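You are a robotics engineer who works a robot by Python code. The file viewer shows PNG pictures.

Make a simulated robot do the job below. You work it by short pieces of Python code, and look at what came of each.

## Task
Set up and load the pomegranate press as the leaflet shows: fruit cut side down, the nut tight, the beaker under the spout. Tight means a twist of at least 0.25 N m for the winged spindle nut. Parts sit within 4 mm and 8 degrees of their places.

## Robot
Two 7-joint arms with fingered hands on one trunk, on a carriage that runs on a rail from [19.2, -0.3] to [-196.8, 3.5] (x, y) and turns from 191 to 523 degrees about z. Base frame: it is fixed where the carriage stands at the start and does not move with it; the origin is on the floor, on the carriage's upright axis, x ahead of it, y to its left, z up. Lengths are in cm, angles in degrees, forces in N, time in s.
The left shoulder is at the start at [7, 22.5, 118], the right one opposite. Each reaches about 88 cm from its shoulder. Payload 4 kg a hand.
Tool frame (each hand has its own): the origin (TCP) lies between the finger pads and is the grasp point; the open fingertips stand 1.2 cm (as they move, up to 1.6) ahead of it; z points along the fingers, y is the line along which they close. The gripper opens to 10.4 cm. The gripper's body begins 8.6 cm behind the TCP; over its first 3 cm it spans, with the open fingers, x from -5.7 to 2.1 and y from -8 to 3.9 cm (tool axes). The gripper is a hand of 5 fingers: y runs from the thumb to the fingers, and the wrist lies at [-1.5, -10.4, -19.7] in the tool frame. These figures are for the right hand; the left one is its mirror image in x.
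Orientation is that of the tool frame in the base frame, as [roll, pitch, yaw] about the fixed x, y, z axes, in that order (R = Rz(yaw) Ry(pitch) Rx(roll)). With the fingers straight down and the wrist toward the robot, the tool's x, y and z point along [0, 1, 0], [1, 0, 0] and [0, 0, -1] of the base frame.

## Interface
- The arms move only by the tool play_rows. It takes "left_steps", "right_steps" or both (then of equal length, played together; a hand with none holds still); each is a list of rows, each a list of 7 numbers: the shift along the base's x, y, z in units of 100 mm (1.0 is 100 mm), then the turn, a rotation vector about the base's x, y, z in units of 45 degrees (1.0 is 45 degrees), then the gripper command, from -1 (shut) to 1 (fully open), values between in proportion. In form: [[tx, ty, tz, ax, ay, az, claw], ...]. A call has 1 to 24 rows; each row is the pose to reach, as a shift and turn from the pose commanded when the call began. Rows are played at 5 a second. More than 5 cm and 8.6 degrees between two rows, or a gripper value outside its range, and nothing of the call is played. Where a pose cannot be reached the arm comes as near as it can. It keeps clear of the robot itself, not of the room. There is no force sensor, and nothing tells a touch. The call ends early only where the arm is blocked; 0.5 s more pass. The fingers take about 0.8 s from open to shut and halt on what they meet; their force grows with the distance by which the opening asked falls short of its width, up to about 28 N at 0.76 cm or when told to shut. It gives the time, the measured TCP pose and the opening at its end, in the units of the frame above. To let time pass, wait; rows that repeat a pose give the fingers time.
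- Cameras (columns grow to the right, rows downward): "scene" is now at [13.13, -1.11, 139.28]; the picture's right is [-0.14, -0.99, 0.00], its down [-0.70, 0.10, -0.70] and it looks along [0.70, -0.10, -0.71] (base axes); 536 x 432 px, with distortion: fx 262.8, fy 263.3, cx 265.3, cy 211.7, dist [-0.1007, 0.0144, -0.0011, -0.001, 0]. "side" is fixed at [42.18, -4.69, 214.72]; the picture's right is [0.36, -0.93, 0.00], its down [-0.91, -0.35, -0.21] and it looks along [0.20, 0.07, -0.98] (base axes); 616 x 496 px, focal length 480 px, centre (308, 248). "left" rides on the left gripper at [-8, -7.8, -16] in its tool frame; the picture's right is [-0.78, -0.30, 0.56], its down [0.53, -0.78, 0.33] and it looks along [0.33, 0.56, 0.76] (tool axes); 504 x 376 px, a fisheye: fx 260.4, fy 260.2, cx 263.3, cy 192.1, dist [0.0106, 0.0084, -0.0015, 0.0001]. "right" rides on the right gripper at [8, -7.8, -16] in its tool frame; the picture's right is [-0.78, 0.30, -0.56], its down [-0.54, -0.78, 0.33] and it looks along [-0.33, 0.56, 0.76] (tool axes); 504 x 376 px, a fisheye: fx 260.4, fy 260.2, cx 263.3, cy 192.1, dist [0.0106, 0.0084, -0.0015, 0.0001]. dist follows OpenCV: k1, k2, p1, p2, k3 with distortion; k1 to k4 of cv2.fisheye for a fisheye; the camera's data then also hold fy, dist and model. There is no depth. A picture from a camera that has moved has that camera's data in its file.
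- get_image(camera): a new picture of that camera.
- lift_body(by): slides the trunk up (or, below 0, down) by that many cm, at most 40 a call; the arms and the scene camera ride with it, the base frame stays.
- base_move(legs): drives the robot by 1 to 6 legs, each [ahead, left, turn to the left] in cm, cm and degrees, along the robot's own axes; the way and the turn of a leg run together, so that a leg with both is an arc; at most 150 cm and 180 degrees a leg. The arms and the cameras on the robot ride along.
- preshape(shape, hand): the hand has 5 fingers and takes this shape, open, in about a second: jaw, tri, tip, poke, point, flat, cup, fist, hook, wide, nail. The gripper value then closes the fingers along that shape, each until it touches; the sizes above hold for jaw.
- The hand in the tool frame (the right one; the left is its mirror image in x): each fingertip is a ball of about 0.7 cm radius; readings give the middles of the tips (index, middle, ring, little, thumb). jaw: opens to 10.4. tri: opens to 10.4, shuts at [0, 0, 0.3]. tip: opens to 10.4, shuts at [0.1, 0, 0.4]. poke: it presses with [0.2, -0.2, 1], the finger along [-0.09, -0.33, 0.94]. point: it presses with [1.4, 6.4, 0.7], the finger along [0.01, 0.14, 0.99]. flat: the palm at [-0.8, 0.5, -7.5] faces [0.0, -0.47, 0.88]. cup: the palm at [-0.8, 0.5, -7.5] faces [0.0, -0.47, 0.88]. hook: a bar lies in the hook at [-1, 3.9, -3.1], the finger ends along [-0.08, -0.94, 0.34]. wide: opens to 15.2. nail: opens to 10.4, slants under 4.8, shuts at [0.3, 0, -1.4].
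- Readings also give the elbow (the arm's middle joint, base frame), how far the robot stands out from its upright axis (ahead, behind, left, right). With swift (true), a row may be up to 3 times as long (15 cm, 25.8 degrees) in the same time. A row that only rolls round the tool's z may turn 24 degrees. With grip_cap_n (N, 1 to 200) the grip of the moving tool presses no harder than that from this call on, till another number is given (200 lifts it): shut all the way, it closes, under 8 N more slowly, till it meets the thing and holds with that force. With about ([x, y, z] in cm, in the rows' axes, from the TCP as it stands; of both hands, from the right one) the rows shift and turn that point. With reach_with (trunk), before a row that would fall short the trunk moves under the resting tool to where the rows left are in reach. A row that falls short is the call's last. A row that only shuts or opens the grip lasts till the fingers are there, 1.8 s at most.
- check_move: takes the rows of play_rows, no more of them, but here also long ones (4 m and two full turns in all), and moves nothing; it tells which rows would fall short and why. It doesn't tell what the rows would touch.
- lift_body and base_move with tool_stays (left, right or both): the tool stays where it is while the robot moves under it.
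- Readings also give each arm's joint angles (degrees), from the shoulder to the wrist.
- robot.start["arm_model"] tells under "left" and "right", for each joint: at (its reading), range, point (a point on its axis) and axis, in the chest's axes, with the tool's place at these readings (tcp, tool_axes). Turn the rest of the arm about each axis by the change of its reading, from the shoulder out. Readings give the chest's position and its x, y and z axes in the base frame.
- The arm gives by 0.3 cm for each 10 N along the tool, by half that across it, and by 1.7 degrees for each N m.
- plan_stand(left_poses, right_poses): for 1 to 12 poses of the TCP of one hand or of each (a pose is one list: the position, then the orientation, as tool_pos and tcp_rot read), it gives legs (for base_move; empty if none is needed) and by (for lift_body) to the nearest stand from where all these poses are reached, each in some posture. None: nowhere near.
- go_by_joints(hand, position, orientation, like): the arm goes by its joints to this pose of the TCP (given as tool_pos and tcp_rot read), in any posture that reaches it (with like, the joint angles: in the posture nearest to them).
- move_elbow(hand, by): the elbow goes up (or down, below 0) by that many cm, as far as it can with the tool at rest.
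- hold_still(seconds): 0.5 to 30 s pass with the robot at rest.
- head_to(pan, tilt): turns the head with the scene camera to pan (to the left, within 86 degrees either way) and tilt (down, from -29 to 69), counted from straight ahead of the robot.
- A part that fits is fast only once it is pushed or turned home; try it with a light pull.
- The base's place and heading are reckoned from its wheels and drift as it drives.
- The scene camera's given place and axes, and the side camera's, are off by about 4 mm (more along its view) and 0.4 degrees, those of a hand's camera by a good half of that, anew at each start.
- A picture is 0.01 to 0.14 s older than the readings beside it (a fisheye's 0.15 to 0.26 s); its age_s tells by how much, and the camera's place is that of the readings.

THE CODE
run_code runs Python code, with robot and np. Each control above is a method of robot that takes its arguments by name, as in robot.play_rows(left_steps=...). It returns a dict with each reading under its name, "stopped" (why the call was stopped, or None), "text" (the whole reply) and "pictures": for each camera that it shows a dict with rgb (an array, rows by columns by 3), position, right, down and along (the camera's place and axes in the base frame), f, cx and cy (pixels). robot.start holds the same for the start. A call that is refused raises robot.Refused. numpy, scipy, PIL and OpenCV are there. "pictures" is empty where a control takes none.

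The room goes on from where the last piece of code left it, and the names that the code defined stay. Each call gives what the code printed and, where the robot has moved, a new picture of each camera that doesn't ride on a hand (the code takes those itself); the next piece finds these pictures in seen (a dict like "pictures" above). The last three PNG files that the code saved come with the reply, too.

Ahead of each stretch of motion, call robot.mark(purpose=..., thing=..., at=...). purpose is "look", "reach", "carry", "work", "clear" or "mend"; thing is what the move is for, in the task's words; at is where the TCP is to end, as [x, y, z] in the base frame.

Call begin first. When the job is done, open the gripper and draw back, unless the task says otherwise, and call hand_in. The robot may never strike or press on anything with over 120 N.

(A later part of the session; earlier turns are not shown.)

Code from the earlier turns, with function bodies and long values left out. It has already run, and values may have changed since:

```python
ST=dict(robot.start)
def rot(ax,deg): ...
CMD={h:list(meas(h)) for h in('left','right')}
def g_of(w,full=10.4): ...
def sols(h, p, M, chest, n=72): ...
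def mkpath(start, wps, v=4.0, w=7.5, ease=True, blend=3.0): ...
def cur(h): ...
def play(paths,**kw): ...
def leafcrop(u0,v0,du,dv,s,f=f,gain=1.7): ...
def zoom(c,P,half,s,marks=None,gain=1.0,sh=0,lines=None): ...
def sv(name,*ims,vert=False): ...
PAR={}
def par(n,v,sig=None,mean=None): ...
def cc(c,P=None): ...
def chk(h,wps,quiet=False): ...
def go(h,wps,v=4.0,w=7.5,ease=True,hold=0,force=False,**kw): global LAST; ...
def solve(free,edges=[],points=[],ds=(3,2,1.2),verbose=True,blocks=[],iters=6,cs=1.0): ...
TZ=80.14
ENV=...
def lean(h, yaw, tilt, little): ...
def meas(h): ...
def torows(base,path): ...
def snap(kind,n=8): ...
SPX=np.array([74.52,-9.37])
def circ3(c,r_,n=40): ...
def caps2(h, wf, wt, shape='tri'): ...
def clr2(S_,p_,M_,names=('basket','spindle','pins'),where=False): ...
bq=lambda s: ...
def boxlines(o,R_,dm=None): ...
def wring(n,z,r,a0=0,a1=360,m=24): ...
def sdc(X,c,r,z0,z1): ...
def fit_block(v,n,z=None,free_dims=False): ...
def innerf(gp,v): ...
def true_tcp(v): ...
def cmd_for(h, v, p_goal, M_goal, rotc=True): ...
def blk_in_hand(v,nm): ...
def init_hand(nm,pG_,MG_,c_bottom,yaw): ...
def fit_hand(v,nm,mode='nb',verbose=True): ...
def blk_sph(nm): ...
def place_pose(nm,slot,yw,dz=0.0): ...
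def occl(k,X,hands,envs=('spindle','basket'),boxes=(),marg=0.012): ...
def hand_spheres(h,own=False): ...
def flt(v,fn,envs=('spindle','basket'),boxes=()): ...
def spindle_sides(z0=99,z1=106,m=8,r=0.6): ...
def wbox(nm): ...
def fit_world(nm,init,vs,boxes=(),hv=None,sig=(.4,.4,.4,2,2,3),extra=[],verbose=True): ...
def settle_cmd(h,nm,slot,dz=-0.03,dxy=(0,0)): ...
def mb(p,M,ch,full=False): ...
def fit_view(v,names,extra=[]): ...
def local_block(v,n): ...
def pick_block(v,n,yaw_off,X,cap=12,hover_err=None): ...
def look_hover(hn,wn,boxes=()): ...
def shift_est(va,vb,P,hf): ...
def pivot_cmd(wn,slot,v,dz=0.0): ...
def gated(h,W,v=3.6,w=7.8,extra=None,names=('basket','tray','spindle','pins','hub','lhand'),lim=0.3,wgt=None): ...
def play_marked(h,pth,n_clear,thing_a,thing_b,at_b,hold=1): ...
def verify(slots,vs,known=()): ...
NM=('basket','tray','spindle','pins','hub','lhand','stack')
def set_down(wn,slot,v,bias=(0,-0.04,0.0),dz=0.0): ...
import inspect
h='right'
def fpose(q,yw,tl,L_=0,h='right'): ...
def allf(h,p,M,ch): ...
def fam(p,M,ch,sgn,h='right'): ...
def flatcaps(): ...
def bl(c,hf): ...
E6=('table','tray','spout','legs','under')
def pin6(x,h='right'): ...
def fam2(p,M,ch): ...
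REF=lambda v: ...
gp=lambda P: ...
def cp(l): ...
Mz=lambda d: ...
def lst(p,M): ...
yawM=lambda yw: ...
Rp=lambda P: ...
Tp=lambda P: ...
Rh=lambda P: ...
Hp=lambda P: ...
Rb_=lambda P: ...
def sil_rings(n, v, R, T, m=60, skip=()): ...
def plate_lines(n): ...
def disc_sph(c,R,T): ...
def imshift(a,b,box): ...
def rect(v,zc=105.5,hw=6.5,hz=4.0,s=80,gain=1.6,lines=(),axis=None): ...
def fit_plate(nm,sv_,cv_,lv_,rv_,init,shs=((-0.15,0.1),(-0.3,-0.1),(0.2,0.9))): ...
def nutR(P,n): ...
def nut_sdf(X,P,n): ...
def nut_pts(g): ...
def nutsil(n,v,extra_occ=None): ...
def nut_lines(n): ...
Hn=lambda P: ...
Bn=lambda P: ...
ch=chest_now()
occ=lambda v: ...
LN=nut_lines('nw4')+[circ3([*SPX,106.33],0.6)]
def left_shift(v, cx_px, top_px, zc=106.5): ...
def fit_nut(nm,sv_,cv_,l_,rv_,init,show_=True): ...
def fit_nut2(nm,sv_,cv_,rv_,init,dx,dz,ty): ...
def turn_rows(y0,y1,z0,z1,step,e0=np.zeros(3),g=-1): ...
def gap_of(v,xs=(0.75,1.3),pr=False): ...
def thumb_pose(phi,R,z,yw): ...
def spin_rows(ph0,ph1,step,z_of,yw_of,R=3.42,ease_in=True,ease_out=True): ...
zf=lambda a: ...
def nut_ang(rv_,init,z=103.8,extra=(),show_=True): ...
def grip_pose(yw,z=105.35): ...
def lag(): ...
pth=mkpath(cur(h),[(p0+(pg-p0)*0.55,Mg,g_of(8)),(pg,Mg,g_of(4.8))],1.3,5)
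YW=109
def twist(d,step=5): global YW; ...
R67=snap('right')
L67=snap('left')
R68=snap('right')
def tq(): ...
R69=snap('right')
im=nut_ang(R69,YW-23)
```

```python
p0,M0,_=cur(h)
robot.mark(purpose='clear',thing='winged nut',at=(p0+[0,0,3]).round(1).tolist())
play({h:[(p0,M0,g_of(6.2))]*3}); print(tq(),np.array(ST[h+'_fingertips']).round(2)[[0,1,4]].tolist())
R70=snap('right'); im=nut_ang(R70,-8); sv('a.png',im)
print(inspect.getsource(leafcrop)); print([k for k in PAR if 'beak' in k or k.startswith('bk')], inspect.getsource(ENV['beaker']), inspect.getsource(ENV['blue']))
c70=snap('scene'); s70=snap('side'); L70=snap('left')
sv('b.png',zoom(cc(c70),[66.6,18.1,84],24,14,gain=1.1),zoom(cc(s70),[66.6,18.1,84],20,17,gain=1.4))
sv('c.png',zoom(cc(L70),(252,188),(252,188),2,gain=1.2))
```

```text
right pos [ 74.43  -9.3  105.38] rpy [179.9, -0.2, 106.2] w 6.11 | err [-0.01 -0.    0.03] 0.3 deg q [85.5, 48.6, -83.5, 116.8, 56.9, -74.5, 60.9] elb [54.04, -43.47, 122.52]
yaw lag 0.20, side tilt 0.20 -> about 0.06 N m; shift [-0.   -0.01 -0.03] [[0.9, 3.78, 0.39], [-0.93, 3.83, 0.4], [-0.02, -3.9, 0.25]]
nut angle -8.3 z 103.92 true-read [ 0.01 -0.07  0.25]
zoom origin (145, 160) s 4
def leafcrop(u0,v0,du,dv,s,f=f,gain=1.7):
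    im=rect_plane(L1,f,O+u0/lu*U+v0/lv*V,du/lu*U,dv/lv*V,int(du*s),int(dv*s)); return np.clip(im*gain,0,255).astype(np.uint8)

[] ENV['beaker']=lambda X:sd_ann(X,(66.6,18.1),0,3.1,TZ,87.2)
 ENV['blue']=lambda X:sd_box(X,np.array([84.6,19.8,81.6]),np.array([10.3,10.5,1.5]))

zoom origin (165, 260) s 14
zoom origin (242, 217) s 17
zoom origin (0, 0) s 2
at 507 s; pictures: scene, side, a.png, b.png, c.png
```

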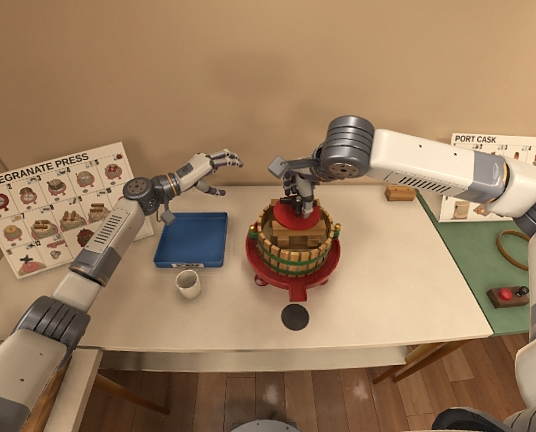

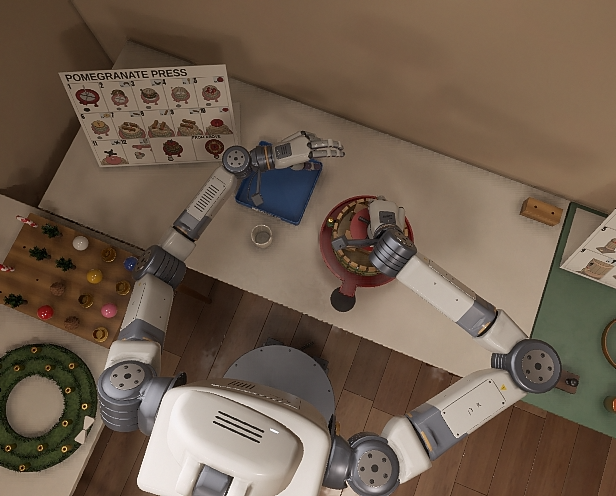

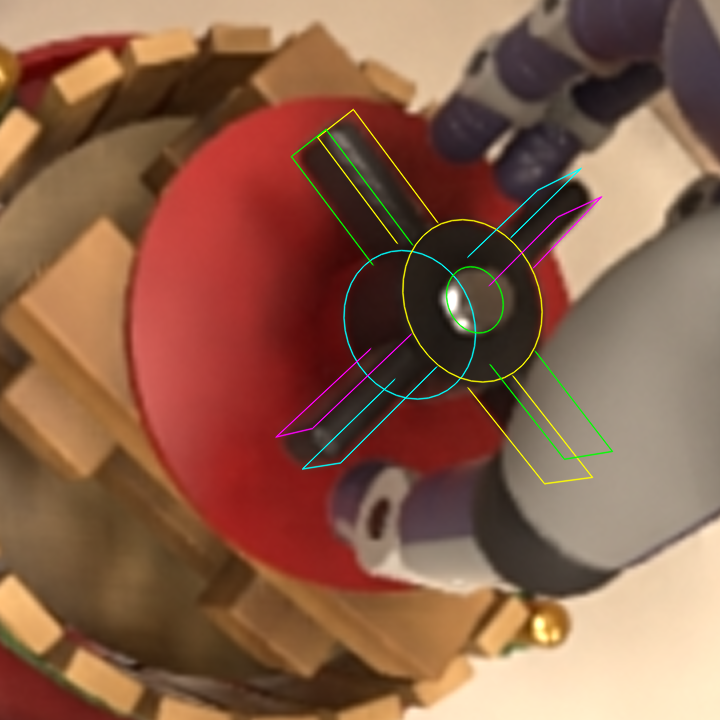

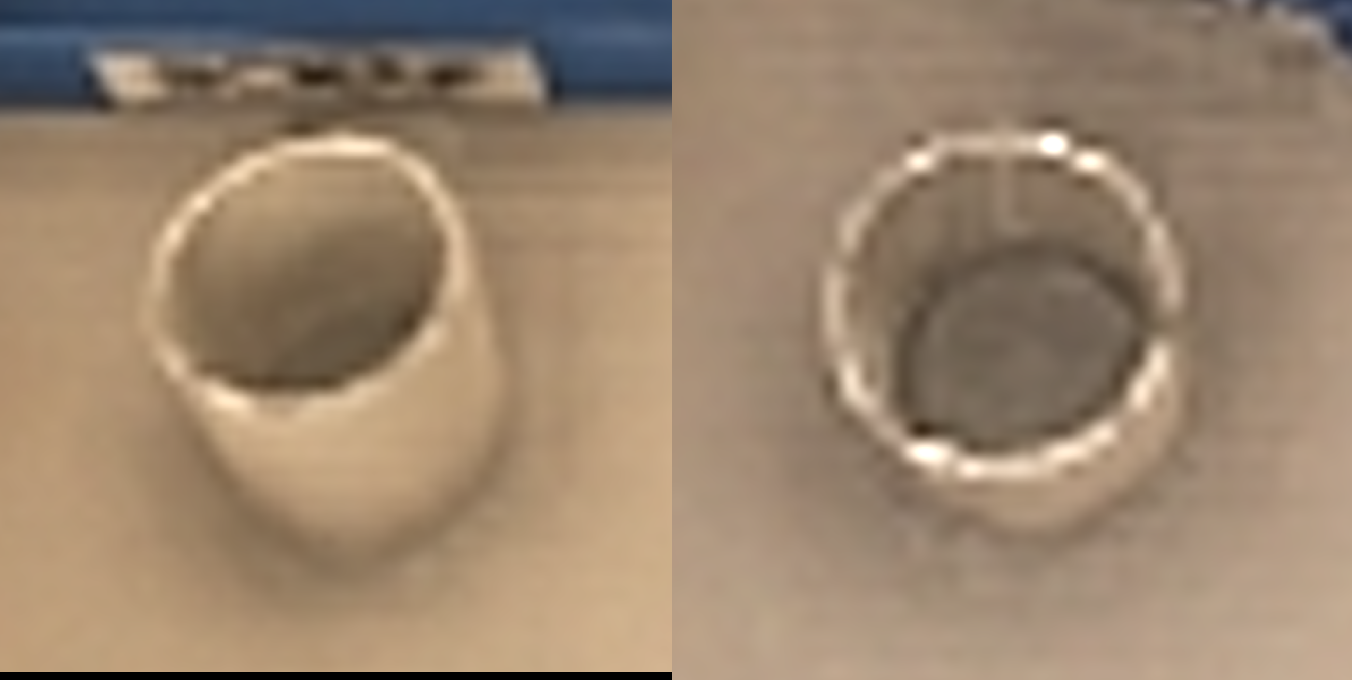

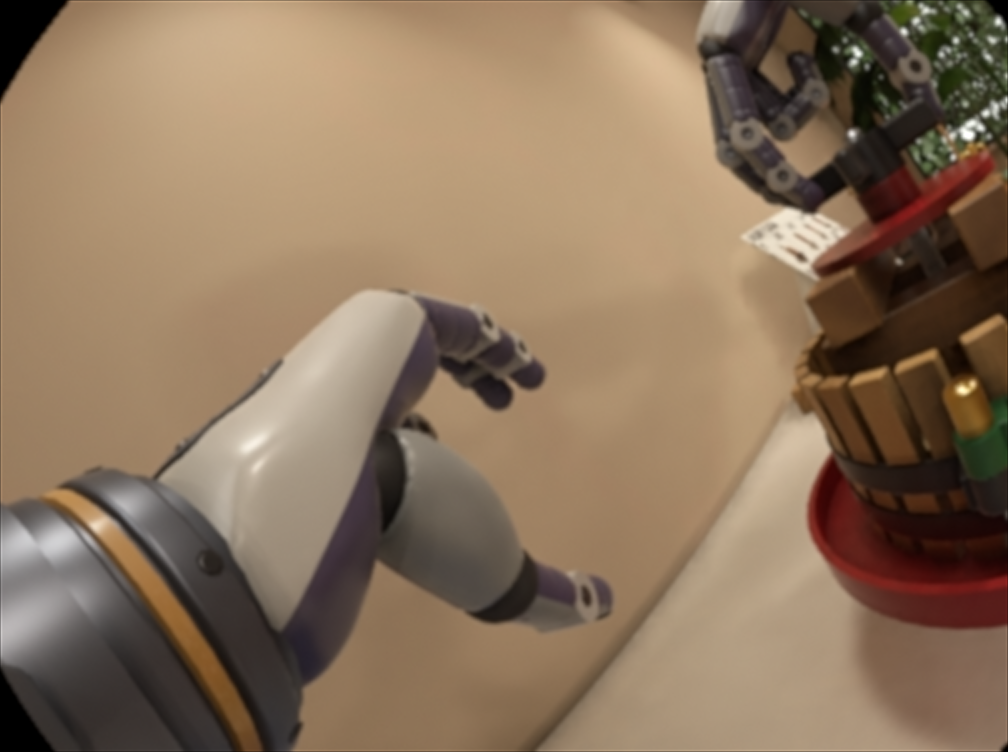

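```python
par('bw',[66.6,18.1,TZ,0,0],[.5,.5,.02,.05,.05]); par('bg',[2.95,6.7,2.95,2.65],[.2,.4,.3,.2])  # outer R at top, height, outer R at bottom, inner R at top
Rt=lambda P:P['bg'][0]; Hb=lambda P:P['bg'][1]; Rbb=lambda P:P['bg'][2]; Ri=lambda P:P['bg'][3]
def bk_lines(n): return [wring(n,z,r,0,359,48)(PAR,None)[0] for z,r in((Hb,Rt),(Hb,Ri),(0,Rbb))]
def bk_edges(n,v):
    k=cc(v); a=np.degrees(np.arctan2(*(k['position'][:2]-PAR[n][:2])[::-1])); o=occ(v)
    def vis(fn):
        ok=o(fn(PAR,k)[0]); return lambda P,k_:tuple(x[ok] for x in fn(P,k_))
    return [(v,vis(wring(n,Hb,Ri,m=36)),'dark'),(v,vis(wring(n,Hb,Rt,a+80,a+280,24)),'bright'),(v,vis(wring(n,0,Rbb,a-65,a+65,16)),'bright')]
for ds in[(2,1.5),(1.2,1.0)]: solve(['bw','bg'],bk_edges('bw',c70)+bk_edges('bw',s70),ds=ds,verbose=ds[0]<1.5)
sv('b.png',zoom(cc(c70),[66.6,18.1,84],24,14,gain=1.1,lines=bk_lines('bw')),zoom(cc(s70),[66.6,18.1,84],20,17,gain=1.4,lines=bk_lines('bw')))
par('mt',[58.72,-9.07,TZ,0,0],[.5,.5,.01,.01,.01]); par('mr',[3.54],[.2]); Rm_=lambda P:P['mr'][0]
for nm_,vs in(('scene',[c70]),('side',[s70])):
    solve(['mt','mr'],[(v,flt(v,wring('mt',0,Rm_,m=48),envs=('spout',)),'dark') for v in vs],ds=(2,1.2))
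MAT=np.array([58.72,-9.07,TZ])
Sb=caps2('left',7.6,7.6,'tri'); Sb6=caps2('left',5.9,5.9,'tri')
def bkpose(c,yw,tl,L_,hg): M=lean('left',yw,tl,L_); return np.array([c[0],c[1],TZ+hg])-M@np.array([0,0.05,0.33]),M
def faml(p,M):
    s=[x for x in sols('left',p,M,ch,36) if x[1][2]<-15 and x[1][0]<140 and x[2][2]>95 and x[2][1]>ch[0][1]+22 and x[1][5]<0]; return bq(s)
for yw in(15,30,45,60):
  for L_ in(35,50,60):
    p,M=bkpose(MAT,yw,0,L_,4.0); X=Sb[:,:3]@M.T+p; cb=(sdc(X,MAT[:2],2.95,80,86.9)-Sb[:,3])
    X6=Sb6[:,:3]@M.T+p; cb6=(sdc(X6,MAT[:2],2.95,80,86.9)-Sb6[:,3])[Sb6[:,2]<-1.5]
    print(yw,L_,clr2(Sb,p,M,E6),'bk',cb.min().round(2),cb6.min().round(2),faml(p,M))
```

```text
bw [66.67 18.19 80.14 -0.   -0.  ] +- [0.05 0.03 0.02 0.05 0.05]
bg [2.94 6.44 2.22 2.51] +- [0.03 0.1  0.06 0.02]
edges Sc362:36/0.13 Sc362:24/0.13 Sc362:6/0.48 Si363:36/0.13 Si363:24/0.24 Si363:13/0.27
zoom origin (165, 260) s 14
zoom origin (242, 217) s 17
mt [58.8  -8.99 80.14 -0.    0.  ] +- [0.03 0.03 0.01 0.01 0.01]
mr [3.55] +- [0.02]
edges Sc362:48/0.08
mt [58.76 -9.07 80.14  0.   -0.  ] +- [0.05 0.04 0.01 0.01 0.01]
mr [3.55] +- [0.03]
edges Si363:36/0.08
15 35 {'table': 2.75, 'tray': -0.78, 'spout': -0.14, 'legs': 5.29, 'under': -0.11} bk 0.59 0.14 (31, [35, 16, -86, 113, -8, -75, 115], [41, 32, 97])
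15 50 {'table': 2.58, 'tray': -0.22, 'spout': 0.76, 'legs': 5.14, 'under': 0.28} bk 0.71 0.23 (31, [30, 23, -86, 112, -19, -58, 129], [38, 35, 97])
15 60 {'table': 1.92, 'tray': 0.32, 'spout': 1.29, 'legs': 5.08, 'under': 0.6} bk 0.76 0.31 (30, [27, 25, -85, 110, -31, -47, 142], [36, 37, 96])
30 35 {'table': 2.75, 'tray': -0.11, 'spout': 0.65, 'legs': 5.89, 'under': 0.59} bk 0.59 0.14 (25, [33, 10, -88, 110, -14, -90, 126], [41, 28, 96])
30 50 {'table': 2.58, 'tray': 0.59, 'spout': 1.39, 'legs': 5.98, 'under': 1.0} bk 0.71 0.23 (26, [36, 16, -97, 111, -24, -79, 146], [42, 32, 97])
30 60 {'table': 1.92, 'tray': 1.06, 'spout': 1.8, 'legs': 6.03, 'under': 1.25} bk 0.76 0.31 (15, [33, 18, -97, 109, -36, -71, 156], [40, 33, 96])
45 35 {'table': 2.75, 'tray': 0.8, 'spout': 1.28, 'legs': 6.94, 'under': 1.43} bk 0.59 0.14 (12, [31, 3, -88, 105, -18, -102, 135], [41, 24, 95])
45 50 {'table': 2.58, 'tray': 1.41, 'spout': 1.9, 'legs': 6.83, 'under': 1.77} bk 0.71 0.23 (19, [34, 8, -97, 106, -27, -95, 153], [41, 27, 96])
45 60 {'table': 1.92, 'tray': 1.74, 'spout': 2.25, 'legs': 6.77, 'under': 1.9} bk 0.76 0.31 (4, [37, 9, -106, 104, -32, -94, 167], [43, 28, 97])
60 35 {'table': 2.75, 'tray': 1.74, 'spout': 1.52, 'legs': 7.26, 'under': 2.35} bk 0.59 0.14 None
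60 50 {'table': 2.58, 'tray': 2.19, 'spout': 2.17, 'legs': 7.4, 'under': 2.54} bk 0.71 0.23 (6, [32, -1, -97, 98, -27, -109, 160], [41, 22, 95])
60 60 {'table': 1.92, 'tray': 2.39, 'spout': 2.53, 'legs': 7.32, 'under': 2.55} bk 0.76 0.31 (0, [35, 0, -105, 96, -30, -108, 172], [42, 22, 96])
at 507 s; pictures: b.png
```

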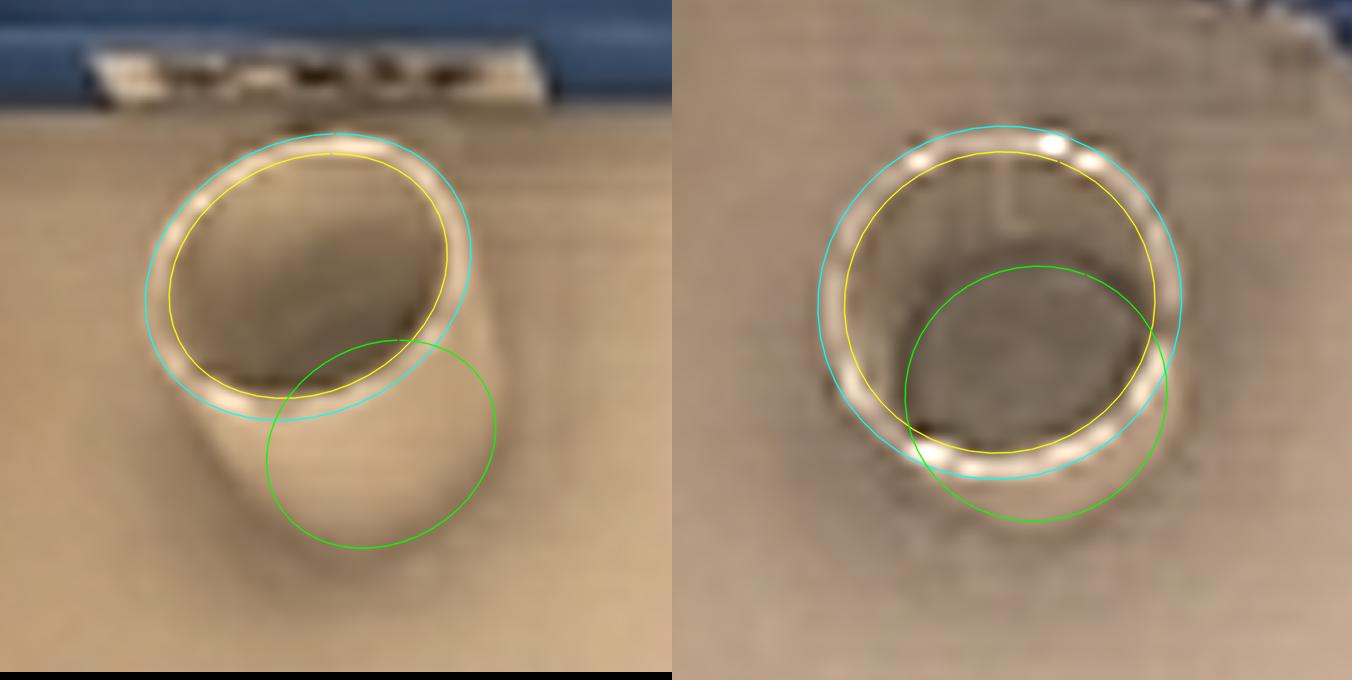

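```python
BK=np.array([66.65,18.15,TZ]); MAT=np.array([58.76,-9.05,TZ]); XB=(0,47,4.2)
def track(hh,pth,wq=np.array([1,1,1,1,.6,.8,.5])):
    q=np.array(ST[hh+'_joint angles']); out=[]
    for p,M,*_ in pth:
        s=sols(hh,p,M,ch,144)
        if not s: out.append(None); continue
        b=min(s,key=lambda x:(((x[1]-q)*wq)**2).sum()+3*max(0,14-x[0])**2); q=b[1]; out.append((int(b[0]),q.round().astype(int).tolist(),b[2].round().astype(int).tolist()))
    return out
pl,Ml,gl=cur('left'); pK,MK=bkpose(BK,20,*XB); pM,MM=bkpose(MAT,36,*XB); zK=MK[:,2]
WL=[(np.array([79,17,100.]),lean('left',-25,30,12),gl),(pK-6.5*zK+[0,0,2.0],lean('left',12,4,40),g_of(9.2)),(pK-3.5*zK,MK,g_of(9.2),2.0)]
pthL=mkpath(cur('left'),WL,3.5,7.8); rest=[(pK,MK,0),(*bkpose([61.5,4],28,*XB),0),(pM,MM,0)]
for x in track('left',pthL+rest)[::1]: print(x)
print(robot.check_move(left_steps=[[float(x) for x in q] for q in torows(CMD['left'],pthL+rest)])['text'][:200])
```

```text
(43, [45, 21, -38, 69, 120, -40, -76], [46, 36, 103])
(49, [42, 26, -38, 79, 108, -34, -59], [43, 39, 102])
(54, [39, 31, -39, 87, 93, -31, -39], [41, 41, 102])
(49, [38, 35, -39, 94, 77, -31, -18], [40, 43, 103])
(43, [35, 38, -37, 100, 63, -36, -2], [38, 44, 103])
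(39, [32, 40, -35, 105, 56, -40, 10], [37, 45, 103])
(35, [27, 42, -32, 109, 52, -40, 19], [34, 46, 102])
(32, [22, 44, -30, 112, 49, -41, 27], [32, 47, 102])
(29, [18, 47, -29, 115, 46, -40, 37], [30, 48, 102])
(26, [14, 50, -29, 117, 44, -39, 46], [28, 49, 103])
(24, [9, 54, -28, 119, 42, -38, 56], [26, 50, 104])
(23, [5, 56, -28, 121, 40, -36, 64], [24, 51, 105])
(24, [3, 53, -27, 119, 36, -35, 68], [23, 50, 103])
(26, [1, 50, -27, 118, 32, -34, 73], [23, 48, 102])
(27, [1, 49, -29, 117, 29, -33, 76], [23, 48, 101])
(31, [3, 44, -32, 113, 24, -33, 77], [24, 46, 99])
(23, [-4, 22, -42, 120, -15, -51, 94], [21, 34, 92])
(23, [-7, 0, -55, 110, -44, -61, 105], [20, 21, 90])
every row is in reach
left fingertips at the last pose, as now bent (base frame): [[62.9, -6.8, 85.0], [62.2, -5.8, 83.6], [54.6, -4.6, 86.6], [53.8, -3.7, 86.2], [54.8, -11.8, 84.4]]
at 507 s; pictures: scene, side
```

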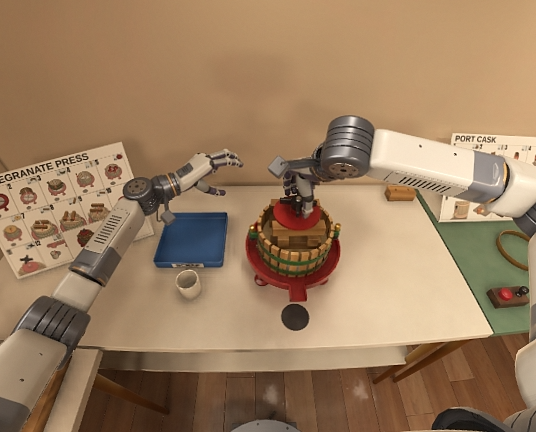

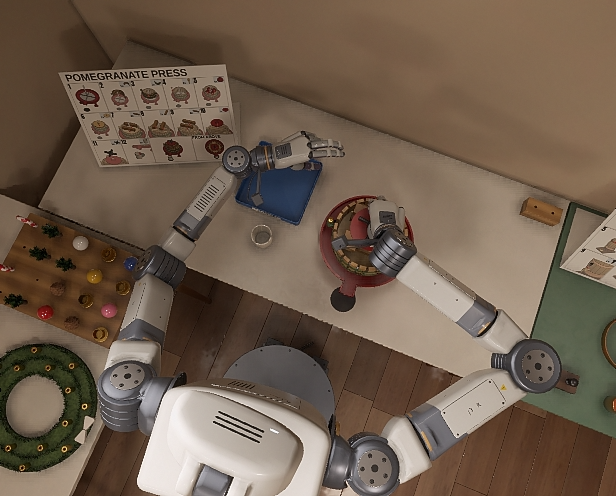

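```python
h='right'; p0,M0,g0=cur(h)
ENV['nut']=lambda X:nut_sdf(X,PAR,'na')
W=[(p0+[0,0,3.6],M0,g0,1.8),(np.array([75.,-17,110.]),lean(h,14,0,0),g_of(7)),(np.array([74.,-36,107.]),lean(h,5,0,0),g_of(8))]
pth=gated(h,W,3.8,7.5,None,NM+('plate','nut'),lim=-0.05); assert chk(h,pth,True)
robot.mark(purpose='clear',thing='winged nut',at=W[-1][0].round(1).tolist()); play({h:pth})
h='left'; ENV['beaker']=lambda X:sdc(X,BK[:2],2.95,80,86.65)
pth=gated(h,WL,3.5,7.8,None,('table','blue','beaker','basket','tray','stack','pins'),lim=0.6)
robot.mark(purpose='reach',thing='beaker',at=pK.round(1).tolist()); play({h:pth+[pth[-1]]})
L71=snap('left'); s71=snap('side'); c71=snap('scene')
sv('a.png',zoom(cc(L71),(280,215),(150,130),3.5,gain=1.3,lines=bk_lines('bw')+[circ3(MAT,3.55)]))
LN=plate_lines('pw4')[1:2]+boxlines(*wbox('s3Nb')(PAR))+boxlines(*wbox('s3F')(PAR))
sv('b.png',*[zoom(cc(v),[*SPX,100],40,7.5,gain=1.25,lines=LN) for v in(s71,c71)])
```

```text
11 rows {'spindle': 2.67, 'plate': 2.2, 'nut': -0.28}
Traceback (most recent call last):
  File "code350", line 4, in <module>
    pth=gated(h,W,3.8,7.5,None,NM+('plate','nut'),lim=-0.05); assert chk(h,pth,True)
  File "code263", line 15, in gated
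    print(len(pth),'rows',{k_:v_ for k_,v_ in worst.items() if v_<3}); assert min(worst.values())>lim,'too close'; assert chk(h,W,True),'out of reach'
                                                                              ^^^^^^^^^^^^^^^^^^^^^^^
AssertionError: too close
at 507 s; pictures: none, as the robot has not moved
```

```python
h='right'; p0,M0,g0=cur(h)
W=[(p0+[0,0,0.6],lean(h,22,0,0),g0,1.8),(p0+[0,0,3.6],lean(h,24,0,0),g0,2.0),(np.array([75.,-17,110.]),lean(h,20,0,0),g_of(7)),(np.array([74.,-36,107.]),lean(h,10,0,0),g_of(8))]
pth=gated(h,W,3.8,7.5,None,NM+('plate','nut'),lim=-0.3); assert chk(h,pth,True); print([clr2(caps2(h,6.3,6.3),x[0],x[1],('nut',))['nut'] for x in pth[:6]])
robot.mark(purpose='clear',thing='winged nut',at=W[-1][0].round(1).tolist()); play({h:pth})
h='left'; ENV['beaker']=lambda X:sdc(X,BK[:2],2.95,80,86.65)
pth=gated(h,WL,3.5,7.8,None,('table','blue','beaker','basket','tray','stack','pins'),lim=0.6)
robot.mark(purpose='reach',thing='beaker',at=pK.round(1).tolist()); play({h:pth+[pth[-1]]})
L71=snap('left'); s71=snap('side'); c71=snap('scene')
sv('a.png',zoom(cc(L71),(280,215),(150,130),3.5,gain=1.3,lines=bk_lines('bw')+[circ3(MAT,3.55)]))
LN=plate_lines('pw4')[1:2]+boxlines(*wbox('s3Nb')(PAR))+boxlines(*wbox('s3F')(PAR))
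sv('b.png',*[zoom(cc(v),[*SPX,100],40,7.5,gain=1.25,lines=LN) for v in(s71,c71)])
```

```text
11 rows {'spindle': 2.54, 'plate': 2.08, 'nut': -0.05}
[-0.07, 0.4, 1.6, 2.28, 4.61, 6.17]
right pos [ 74.   -36.05 106.99] rpy [-179.7, -0.3, 100.1] w 7.75 | err [-0.   -0.05 -0.01] 0.4 deg q [83.5, 84.5, -78.9, 111.7, 76.0, -60.8, 26.2] elb [36.26, -55.36, 124.2]
15 rows {'beaker': 2.15}
left pos [65.82 20.76 87.02] rpy [-179.8, 47.1, 110.1] w 9.08 | err [ 0.18 -0.01  0.07] 0.2 deg q [3.9, 51.6, -33.0, 116.4, 26.8, -31.5, 81.6] elb [23.71, 48.94, 102.45]
zoom origin (130, 85) s 3.5
zoom origin (331, 191) s 7.5
zoom origin (256, 177) s 7.5
at 513 s; pictures: scene, side, a.png, b.png
```

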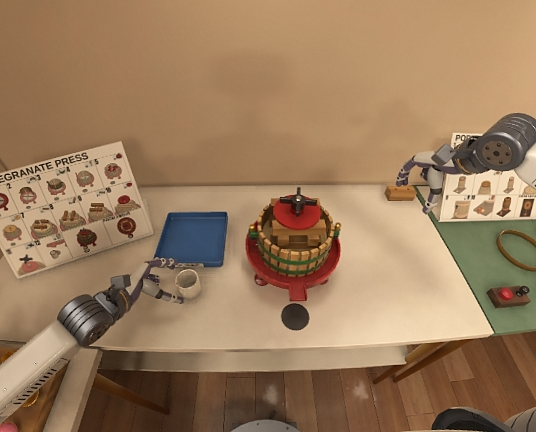

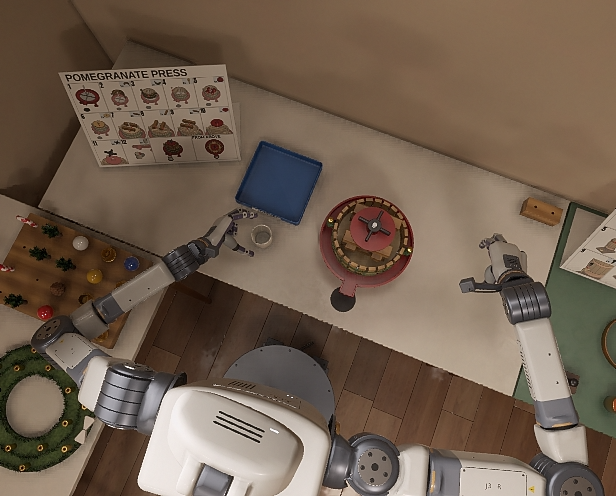

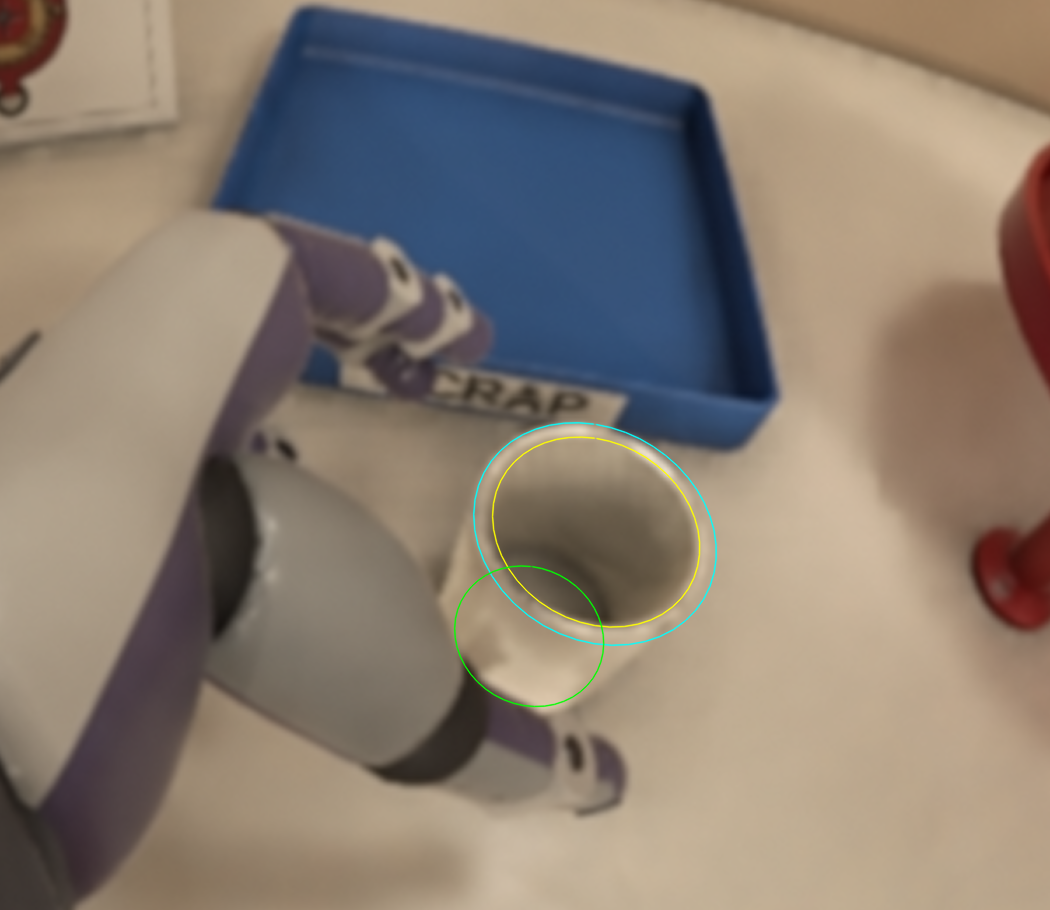

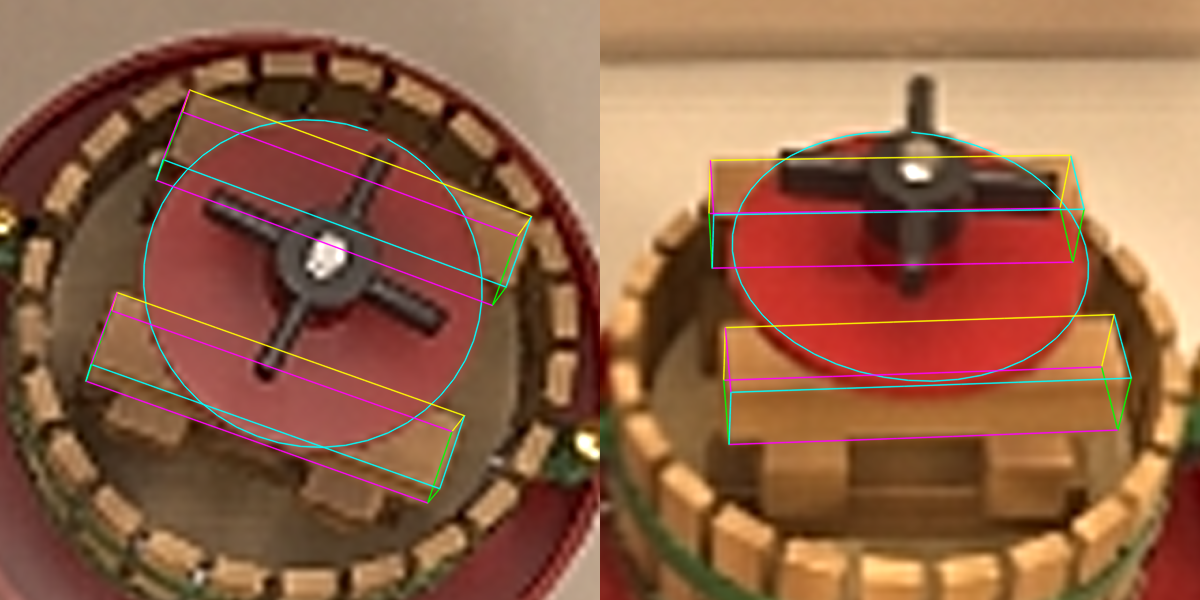

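```python
v=L71; par('v_'+v['name'],np.zeros(6),[.05]*6); par('bw2',PAR['bw'].copy(),[.5,.5,.1,.05,.05])
def rim_edges(n,v):
    E=bk_edges(n,v)[:2]; return [e_ for e_ in E if len(e_[1](PAR,cc(v))[0])>0]
solve(['bw2'],rim_edges('bw2',v),ds=(2,1.2))
pK,MK=bkpose(PAR['bw2'],20,*XB); pm,Mm=meas(h); pc=pK-(pm-cur(h)[0])*0.5
ENV['beaker']=lambda X:sdc(X,PAR['bw2'][:2],2.95,80,86.65)
W=[(pc-1.2*zK,MK,g_of(8.2),1.5),(pc,MK,g_of(7.4),1.0)]
pth=gated(h,W,2.0,7,None,('table','blue','beaker'),lim=0.3); play({h:pth})
play({h:[(pc,MK,-1)]},grip_cap_n=8); print(np.array(ST[h+'_fingertips']).round(2)[[0,1,4]])
L72=snap('left'); v=L72; par('v_'+v['name'],np.zeros(6),[.05]*6); par('bw3',PAR['bw2'].copy(),[.5,.5,.1,.5,.5]); solve(['bw3'],rim_edges('bw3',v),ds=(3,2,1.2))
pm,Mm=meas(h); BHN=Mm.T@(PAR['bw3'][:3]-pm); BZ=Mm.T@np.array([0,0,1.]); print(BHN.round(2))
sv('a.png',zoom(cc(v),(290,215),(110,100),4,gain=1.3,lines=bk_lines('bw3')))
```

```text
bw2 [66.72 18.28 80.02  0.    0.  ] +- [0.03 0.02 0.05 0.05 0.05]
edges Le365:35/0.30 Le365:20/0.53
4 rows {'table': 2.78, 'beaker': 0.61}
left pos [66.4  18.4  84.58] rpy [-179.9, 47.1, 109.9] w 7.48 | err [-0.1  -0.09  0.05] 0.2 deg q [4.6, 45.6, -34.8, 112.9, 23.0, -32.1, 80.2] elb [24.66, 46.53, 99.73]
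left pos [66.41 18.43 84.59] rpy [-179.9, 47.1, 110.0] w 4.96 | err [-0.09 -0.06  0.06] 0.1 deg q [4.6, 45.6, -34.8, 112.9, 23.0, -32.1, 80.3] elb [24.66, 46.53, 99.73]
[[-0.9   3.05  0.32]
 [ 0.87  3.17  0.43]
 [ 0.04 -3.32  0.29]]
bw3 [66.37 18.15 79.95  0.18  0.07] +- [0.06 0.05 0.05 0.45 0.4 ]
edges Le368:25/0.29 Le368:12/0.61
[ 3.23 -0.13  3.34]
zoom origin (180, 115) s 4
at 516 s; pictures: scene, side, a.png
```

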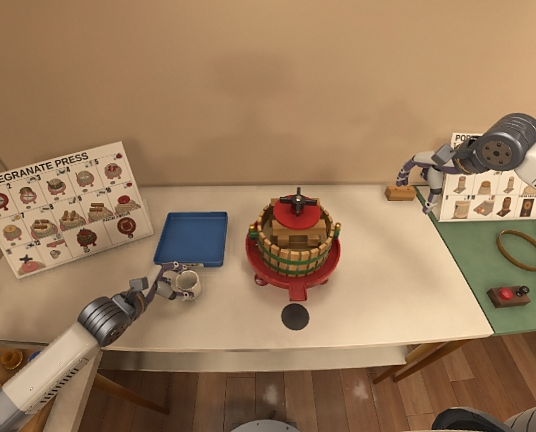

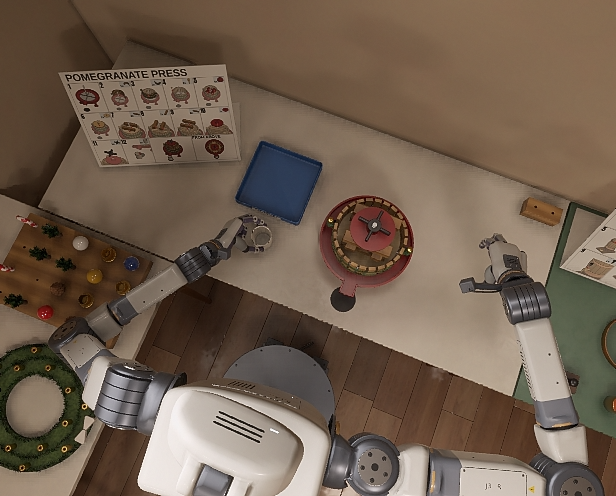

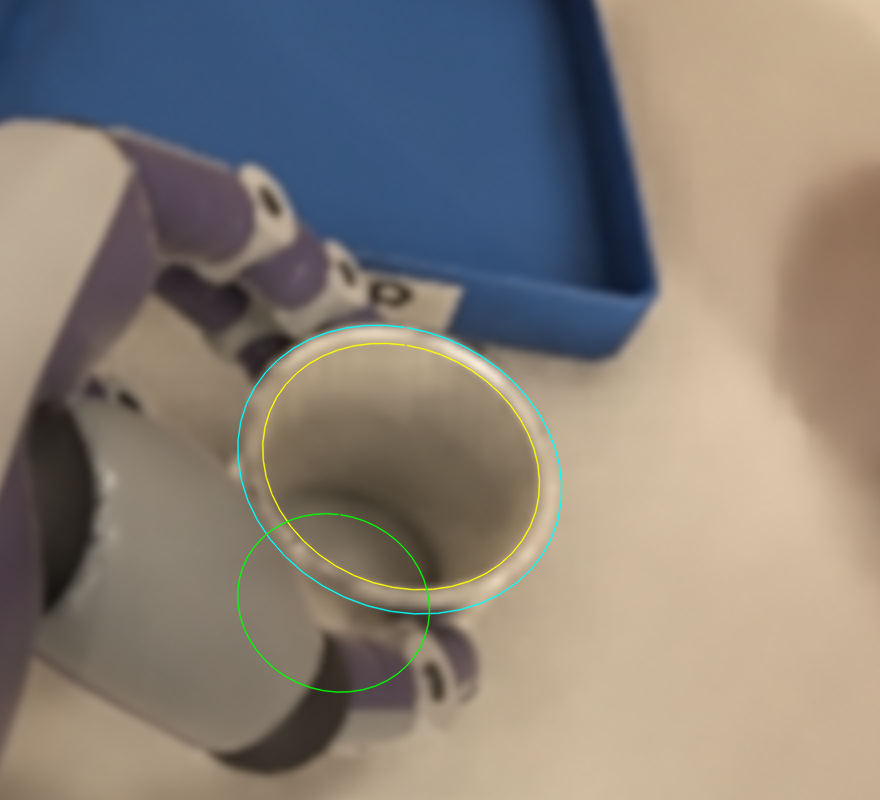

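```python
p0,M0,_=cur(h); pm,Mm=meas(h); BHN=Mm.T@(np.array([66.42,18.15,TZ])-pm)
th=np.radians(np.arange(0,360,15)); Rz_=Mm.T
SBK=np.array([[*(BHN+Rz_@np.array([2.65*np.cos(t),2.65*np.sin(t),z])),0.3] for t in th for z in(1,3.5,6.2)])
def bk_cmd(c,yw,dz):
    M=rot('z',yw-20)@M0; return np.array([c[0],c[1],TZ+dz])-M@BHN-[0,0,0.05],M
W=[(p0+[-0.4,-0.4,1.6],M0,-1,1.4),(*bk_cmd([60.3,6],27,1.8),-1),(*bk_cmd([58.4,-2.5],34,0.65),-1,2.4),(*bk_cmd(MAT,36,0.55),-1,1.6)]
pth=gated(h,W,3.0,7,SBK,('tray','spout','legs','under'),lim=0.5,wgt=5.3); assert chk(h,pth,True)
robot.mark(purpose='carry',thing='beaker',at=bk_cmd(MAT,36,0)[0].round(1).tolist())
play({h:pth+[pth[-1]]}); print(np.array(ST[h+'_fingertips']).round(2)[[0,1,4]])
L73=snap('left'); s73=snap('side'); c73=snap('scene')
pm,Mm=meas(h); par('bw4',[*(pm+Mm@BHN),0,0],[.5,.5,.2,3,3]); LN=bk_lines('bw4')+[circ3(MAT,3.55)]
sv('a.png',zoom(cc(L73),(300,215),(120,110),4,gain=1.3,lines=LN))
sv('b.png',zoom(cc(c73),MAT+[0,0,3],28,12,gain=1.1,lines=LN),zoom(cc(s73),MAT+[0,0,3],24,14,gain=1.4,lines=LN))
```

```text
15 rows {'tray': 0.51, 'spout': 0.86, 'under': 1.16, 'load-tray': 0.78, 'load-spout': 0.81, 'load-under': 1.34}
left pos [58.68 -8.93 85.28] rpy [179.9, 46.9, 125.9] w 4.9 | err [-0.   -0.14  0.19] 0.1 deg q [-8.6, -1.2, -54.1, 110.6, -43.8, -61.0, 102.6] elb [19.53, 20.12, 90.63]
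[[-0.86  2.91  0.36]
 [ 0.91  3.06  0.32]
 [ 0.04 -3.32  0.29]]
zoom origin (180, 105) s 4
zoom origin (268, 283) s 12
zoom origin (319, 274) s 14
at 520 s; pictures: scene, side, a.png, b.png
```

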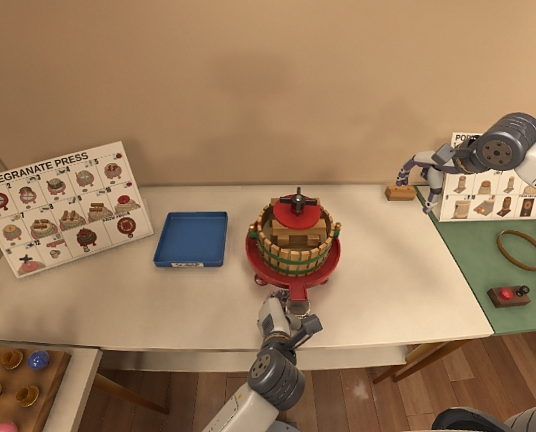

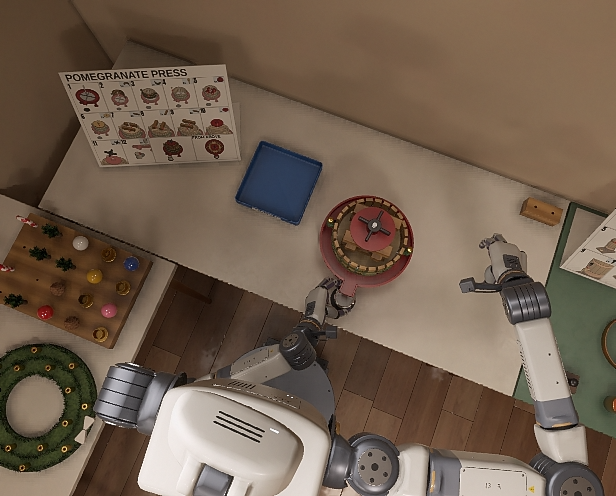

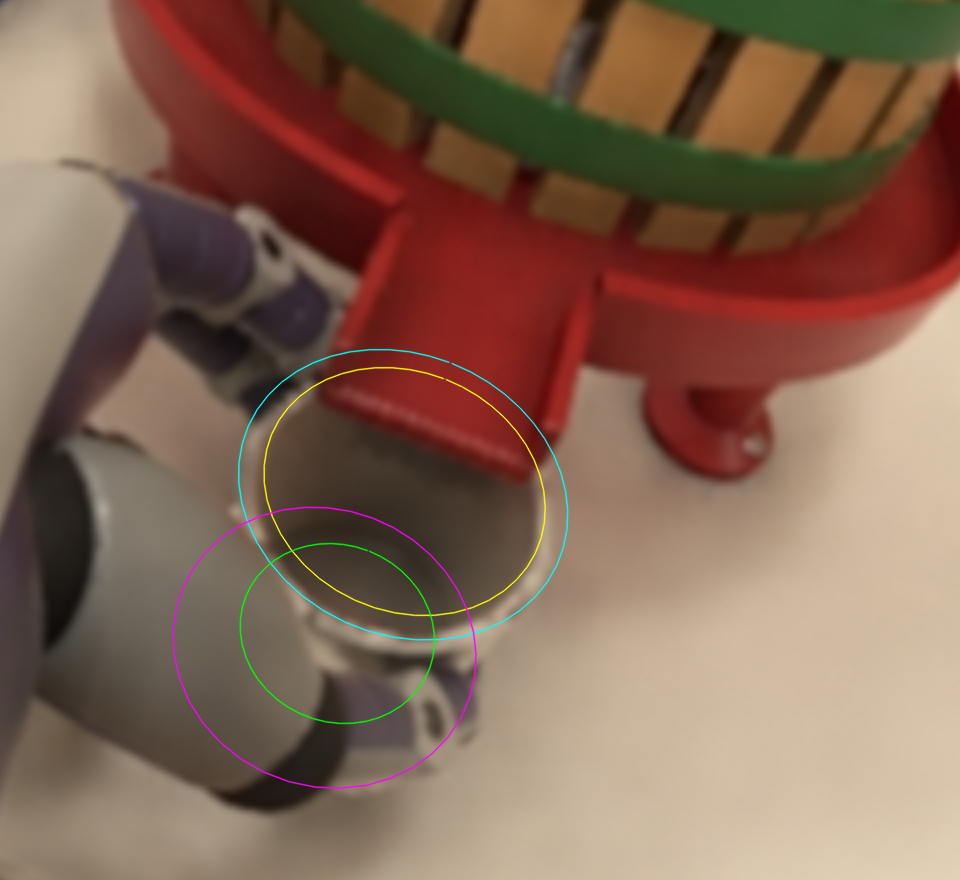

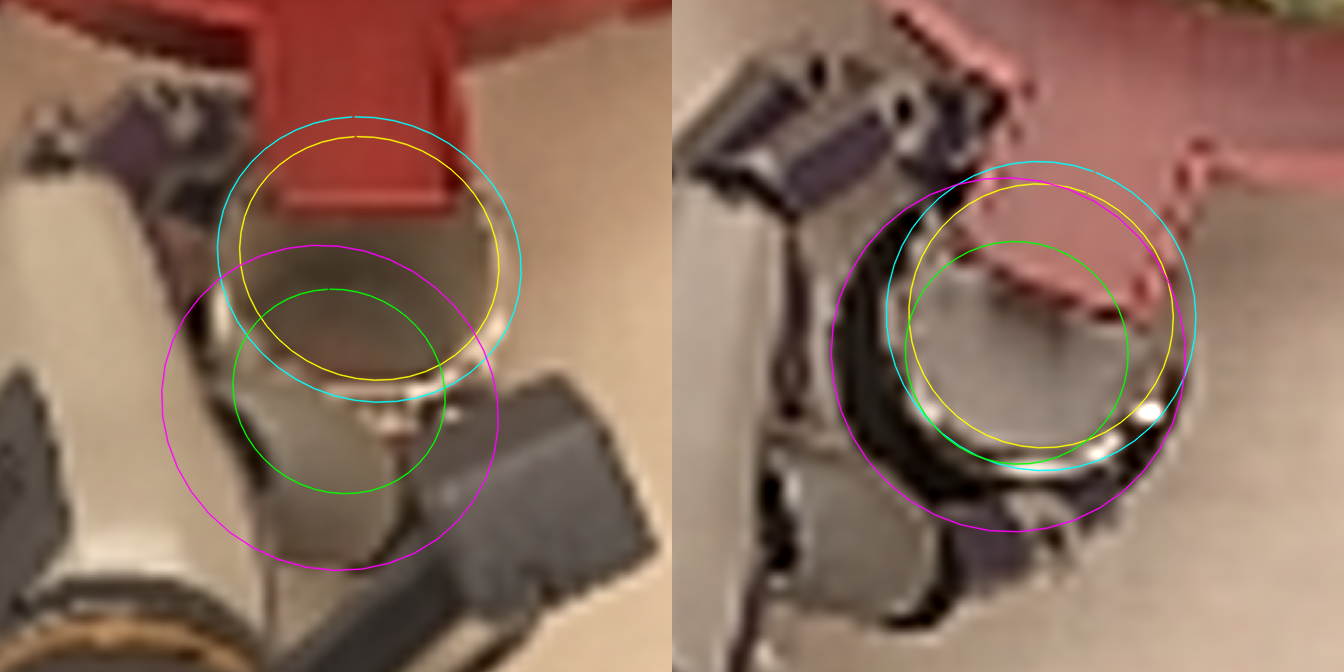

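```python
def rimv(n,v,a0,a1,m=20): return [(v,wring(n,Hb,Ri,a0,a1,m),'dark'),(v,wring(n,Hb,Rt,a0,a1,m),'bright')]
par('v_'+L73['name'],np.zeros(6),[.25]*3+[.3]*3); par('bw4',[*(pm+Mm@BHN),0,0],[.5,.5,.15,1.5,1.5])
solve(['bw4','v_'+L73['name']],rimv('bw4',c73,80,290,28)+rimv('bw4',s73,75,270,28)+rimv('bw4',L73,90,270,24),ds=(2,1.2,1.0))
print((PAR['bw4'][:3]-MAT).round(2),(true_tcp(L73)[0]-pm).round(2)); LN=bk_lines('bw4')+[circ3(MAT,3.55)]
sv('b.png',zoom(cc(c73),MAT+[0,0,3],28,12,gain=1.1,lines=LN),zoom(cc(s73),MAT+[0,0,3],24,14,gain=1.4,lines=LN))
```

```text
bw4 [58.64 -9.06 80.75  0.23  0.06] +- [0.16 0.13 0.11 1.14 1.31]
edges Sc371:24/0.21 Sc371:18/0.20 Si370:16/0.44 Si370:20/0.20 Le369:4/0.48 Le369:8/0.51
[-0.12 -0.01  0.61] [-0.13  0.06  0.14]
zoom origin (268, 283) s 12
zoom origin (319, 274) s 14
at 520 s; pictures: b.png
```

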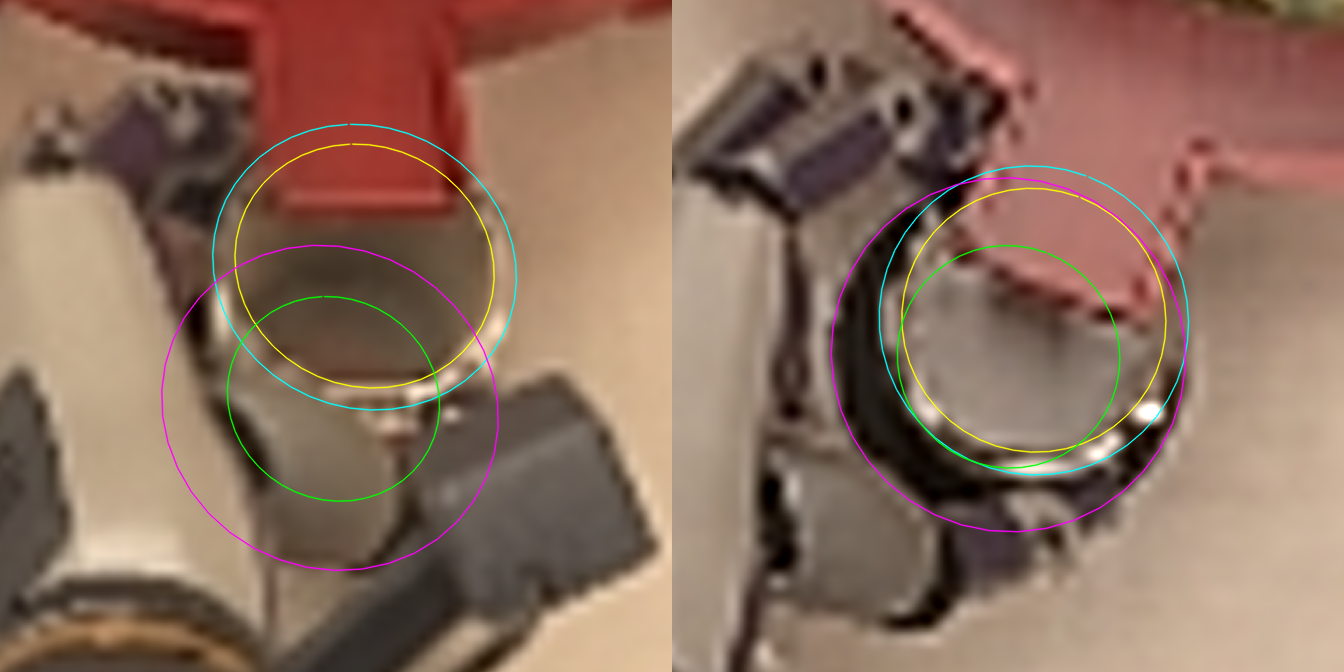

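```python
p0,M0,_=cur(h); p1=p0+[0.07,0.0,-0.68]
go(h,[(p1,M0,-1,0.3)],hold=0)
play({h:[(p1,M0,g_of(6.9))]*2}); print(np.array(ST[h+'_fingertips']).round(2)[[0,1,4]])
s74=snap('side'); c74=snap('scene'); par('bw5',[*MAT,0,0],[.5,.5,.02,.05,.05])
solve(['bw5'],rimv('bw5',c74,80,290,28)+rimv('bw5',s74,75,270,28),ds=(2,1.2,1.0)); print((PAR['bw5'][:3]-MAT).round(2)); LN=bk_lines('bw5')+[circ3(MAT,3.55)]
sv('b.png',zoom(cc(c74),MAT+[0,0,3],28,12,gain=1.1,lines=LN),zoom(cc(s74),MAT+[0,0,3],24,14,gain=1.4,lines=LN))
```

```text
left pos [58.56 -8.92 84.66] rpy [179.9, 47.1, 125.9] w 4.9 | err [-0.19 -0.13  0.25] 0.1 deg q [-8.9, -0.9, -53.8, 109.9, -44.2, -59.9, 103.4] elb [19.38, 20.15, 90.59]
left pos [58.69 -8.74 84.51] rpy [179.9, 47.0, 125.8] w 6.57 | err [-0.06  0.05  0.1 ] 0.1 deg q [-8.9, -0.8, -53.8, 109.8, -44.2, -59.8, 103.5] elb [19.3, 20.35, 90.65]
[[-0.84  4.08  0.36]
 [ 0.92  4.13  0.39]
 [-0.08 -4.23  0.29]]
bw5 [58.63 -9.07 80.14  0.   -0.  ] +- [0.03 0.03 0.02 0.05 0.05]
edges Sc373:26/0.31 Sc373:16/0.25 Si372:9/0.28 Si372:19/0.26
[-0.13 -0.02 -0.  ]
zoom origin (268, 283) s 12
zoom origin (319, 274) s 14
at 523 s; pictures: scene, side, b.png
```

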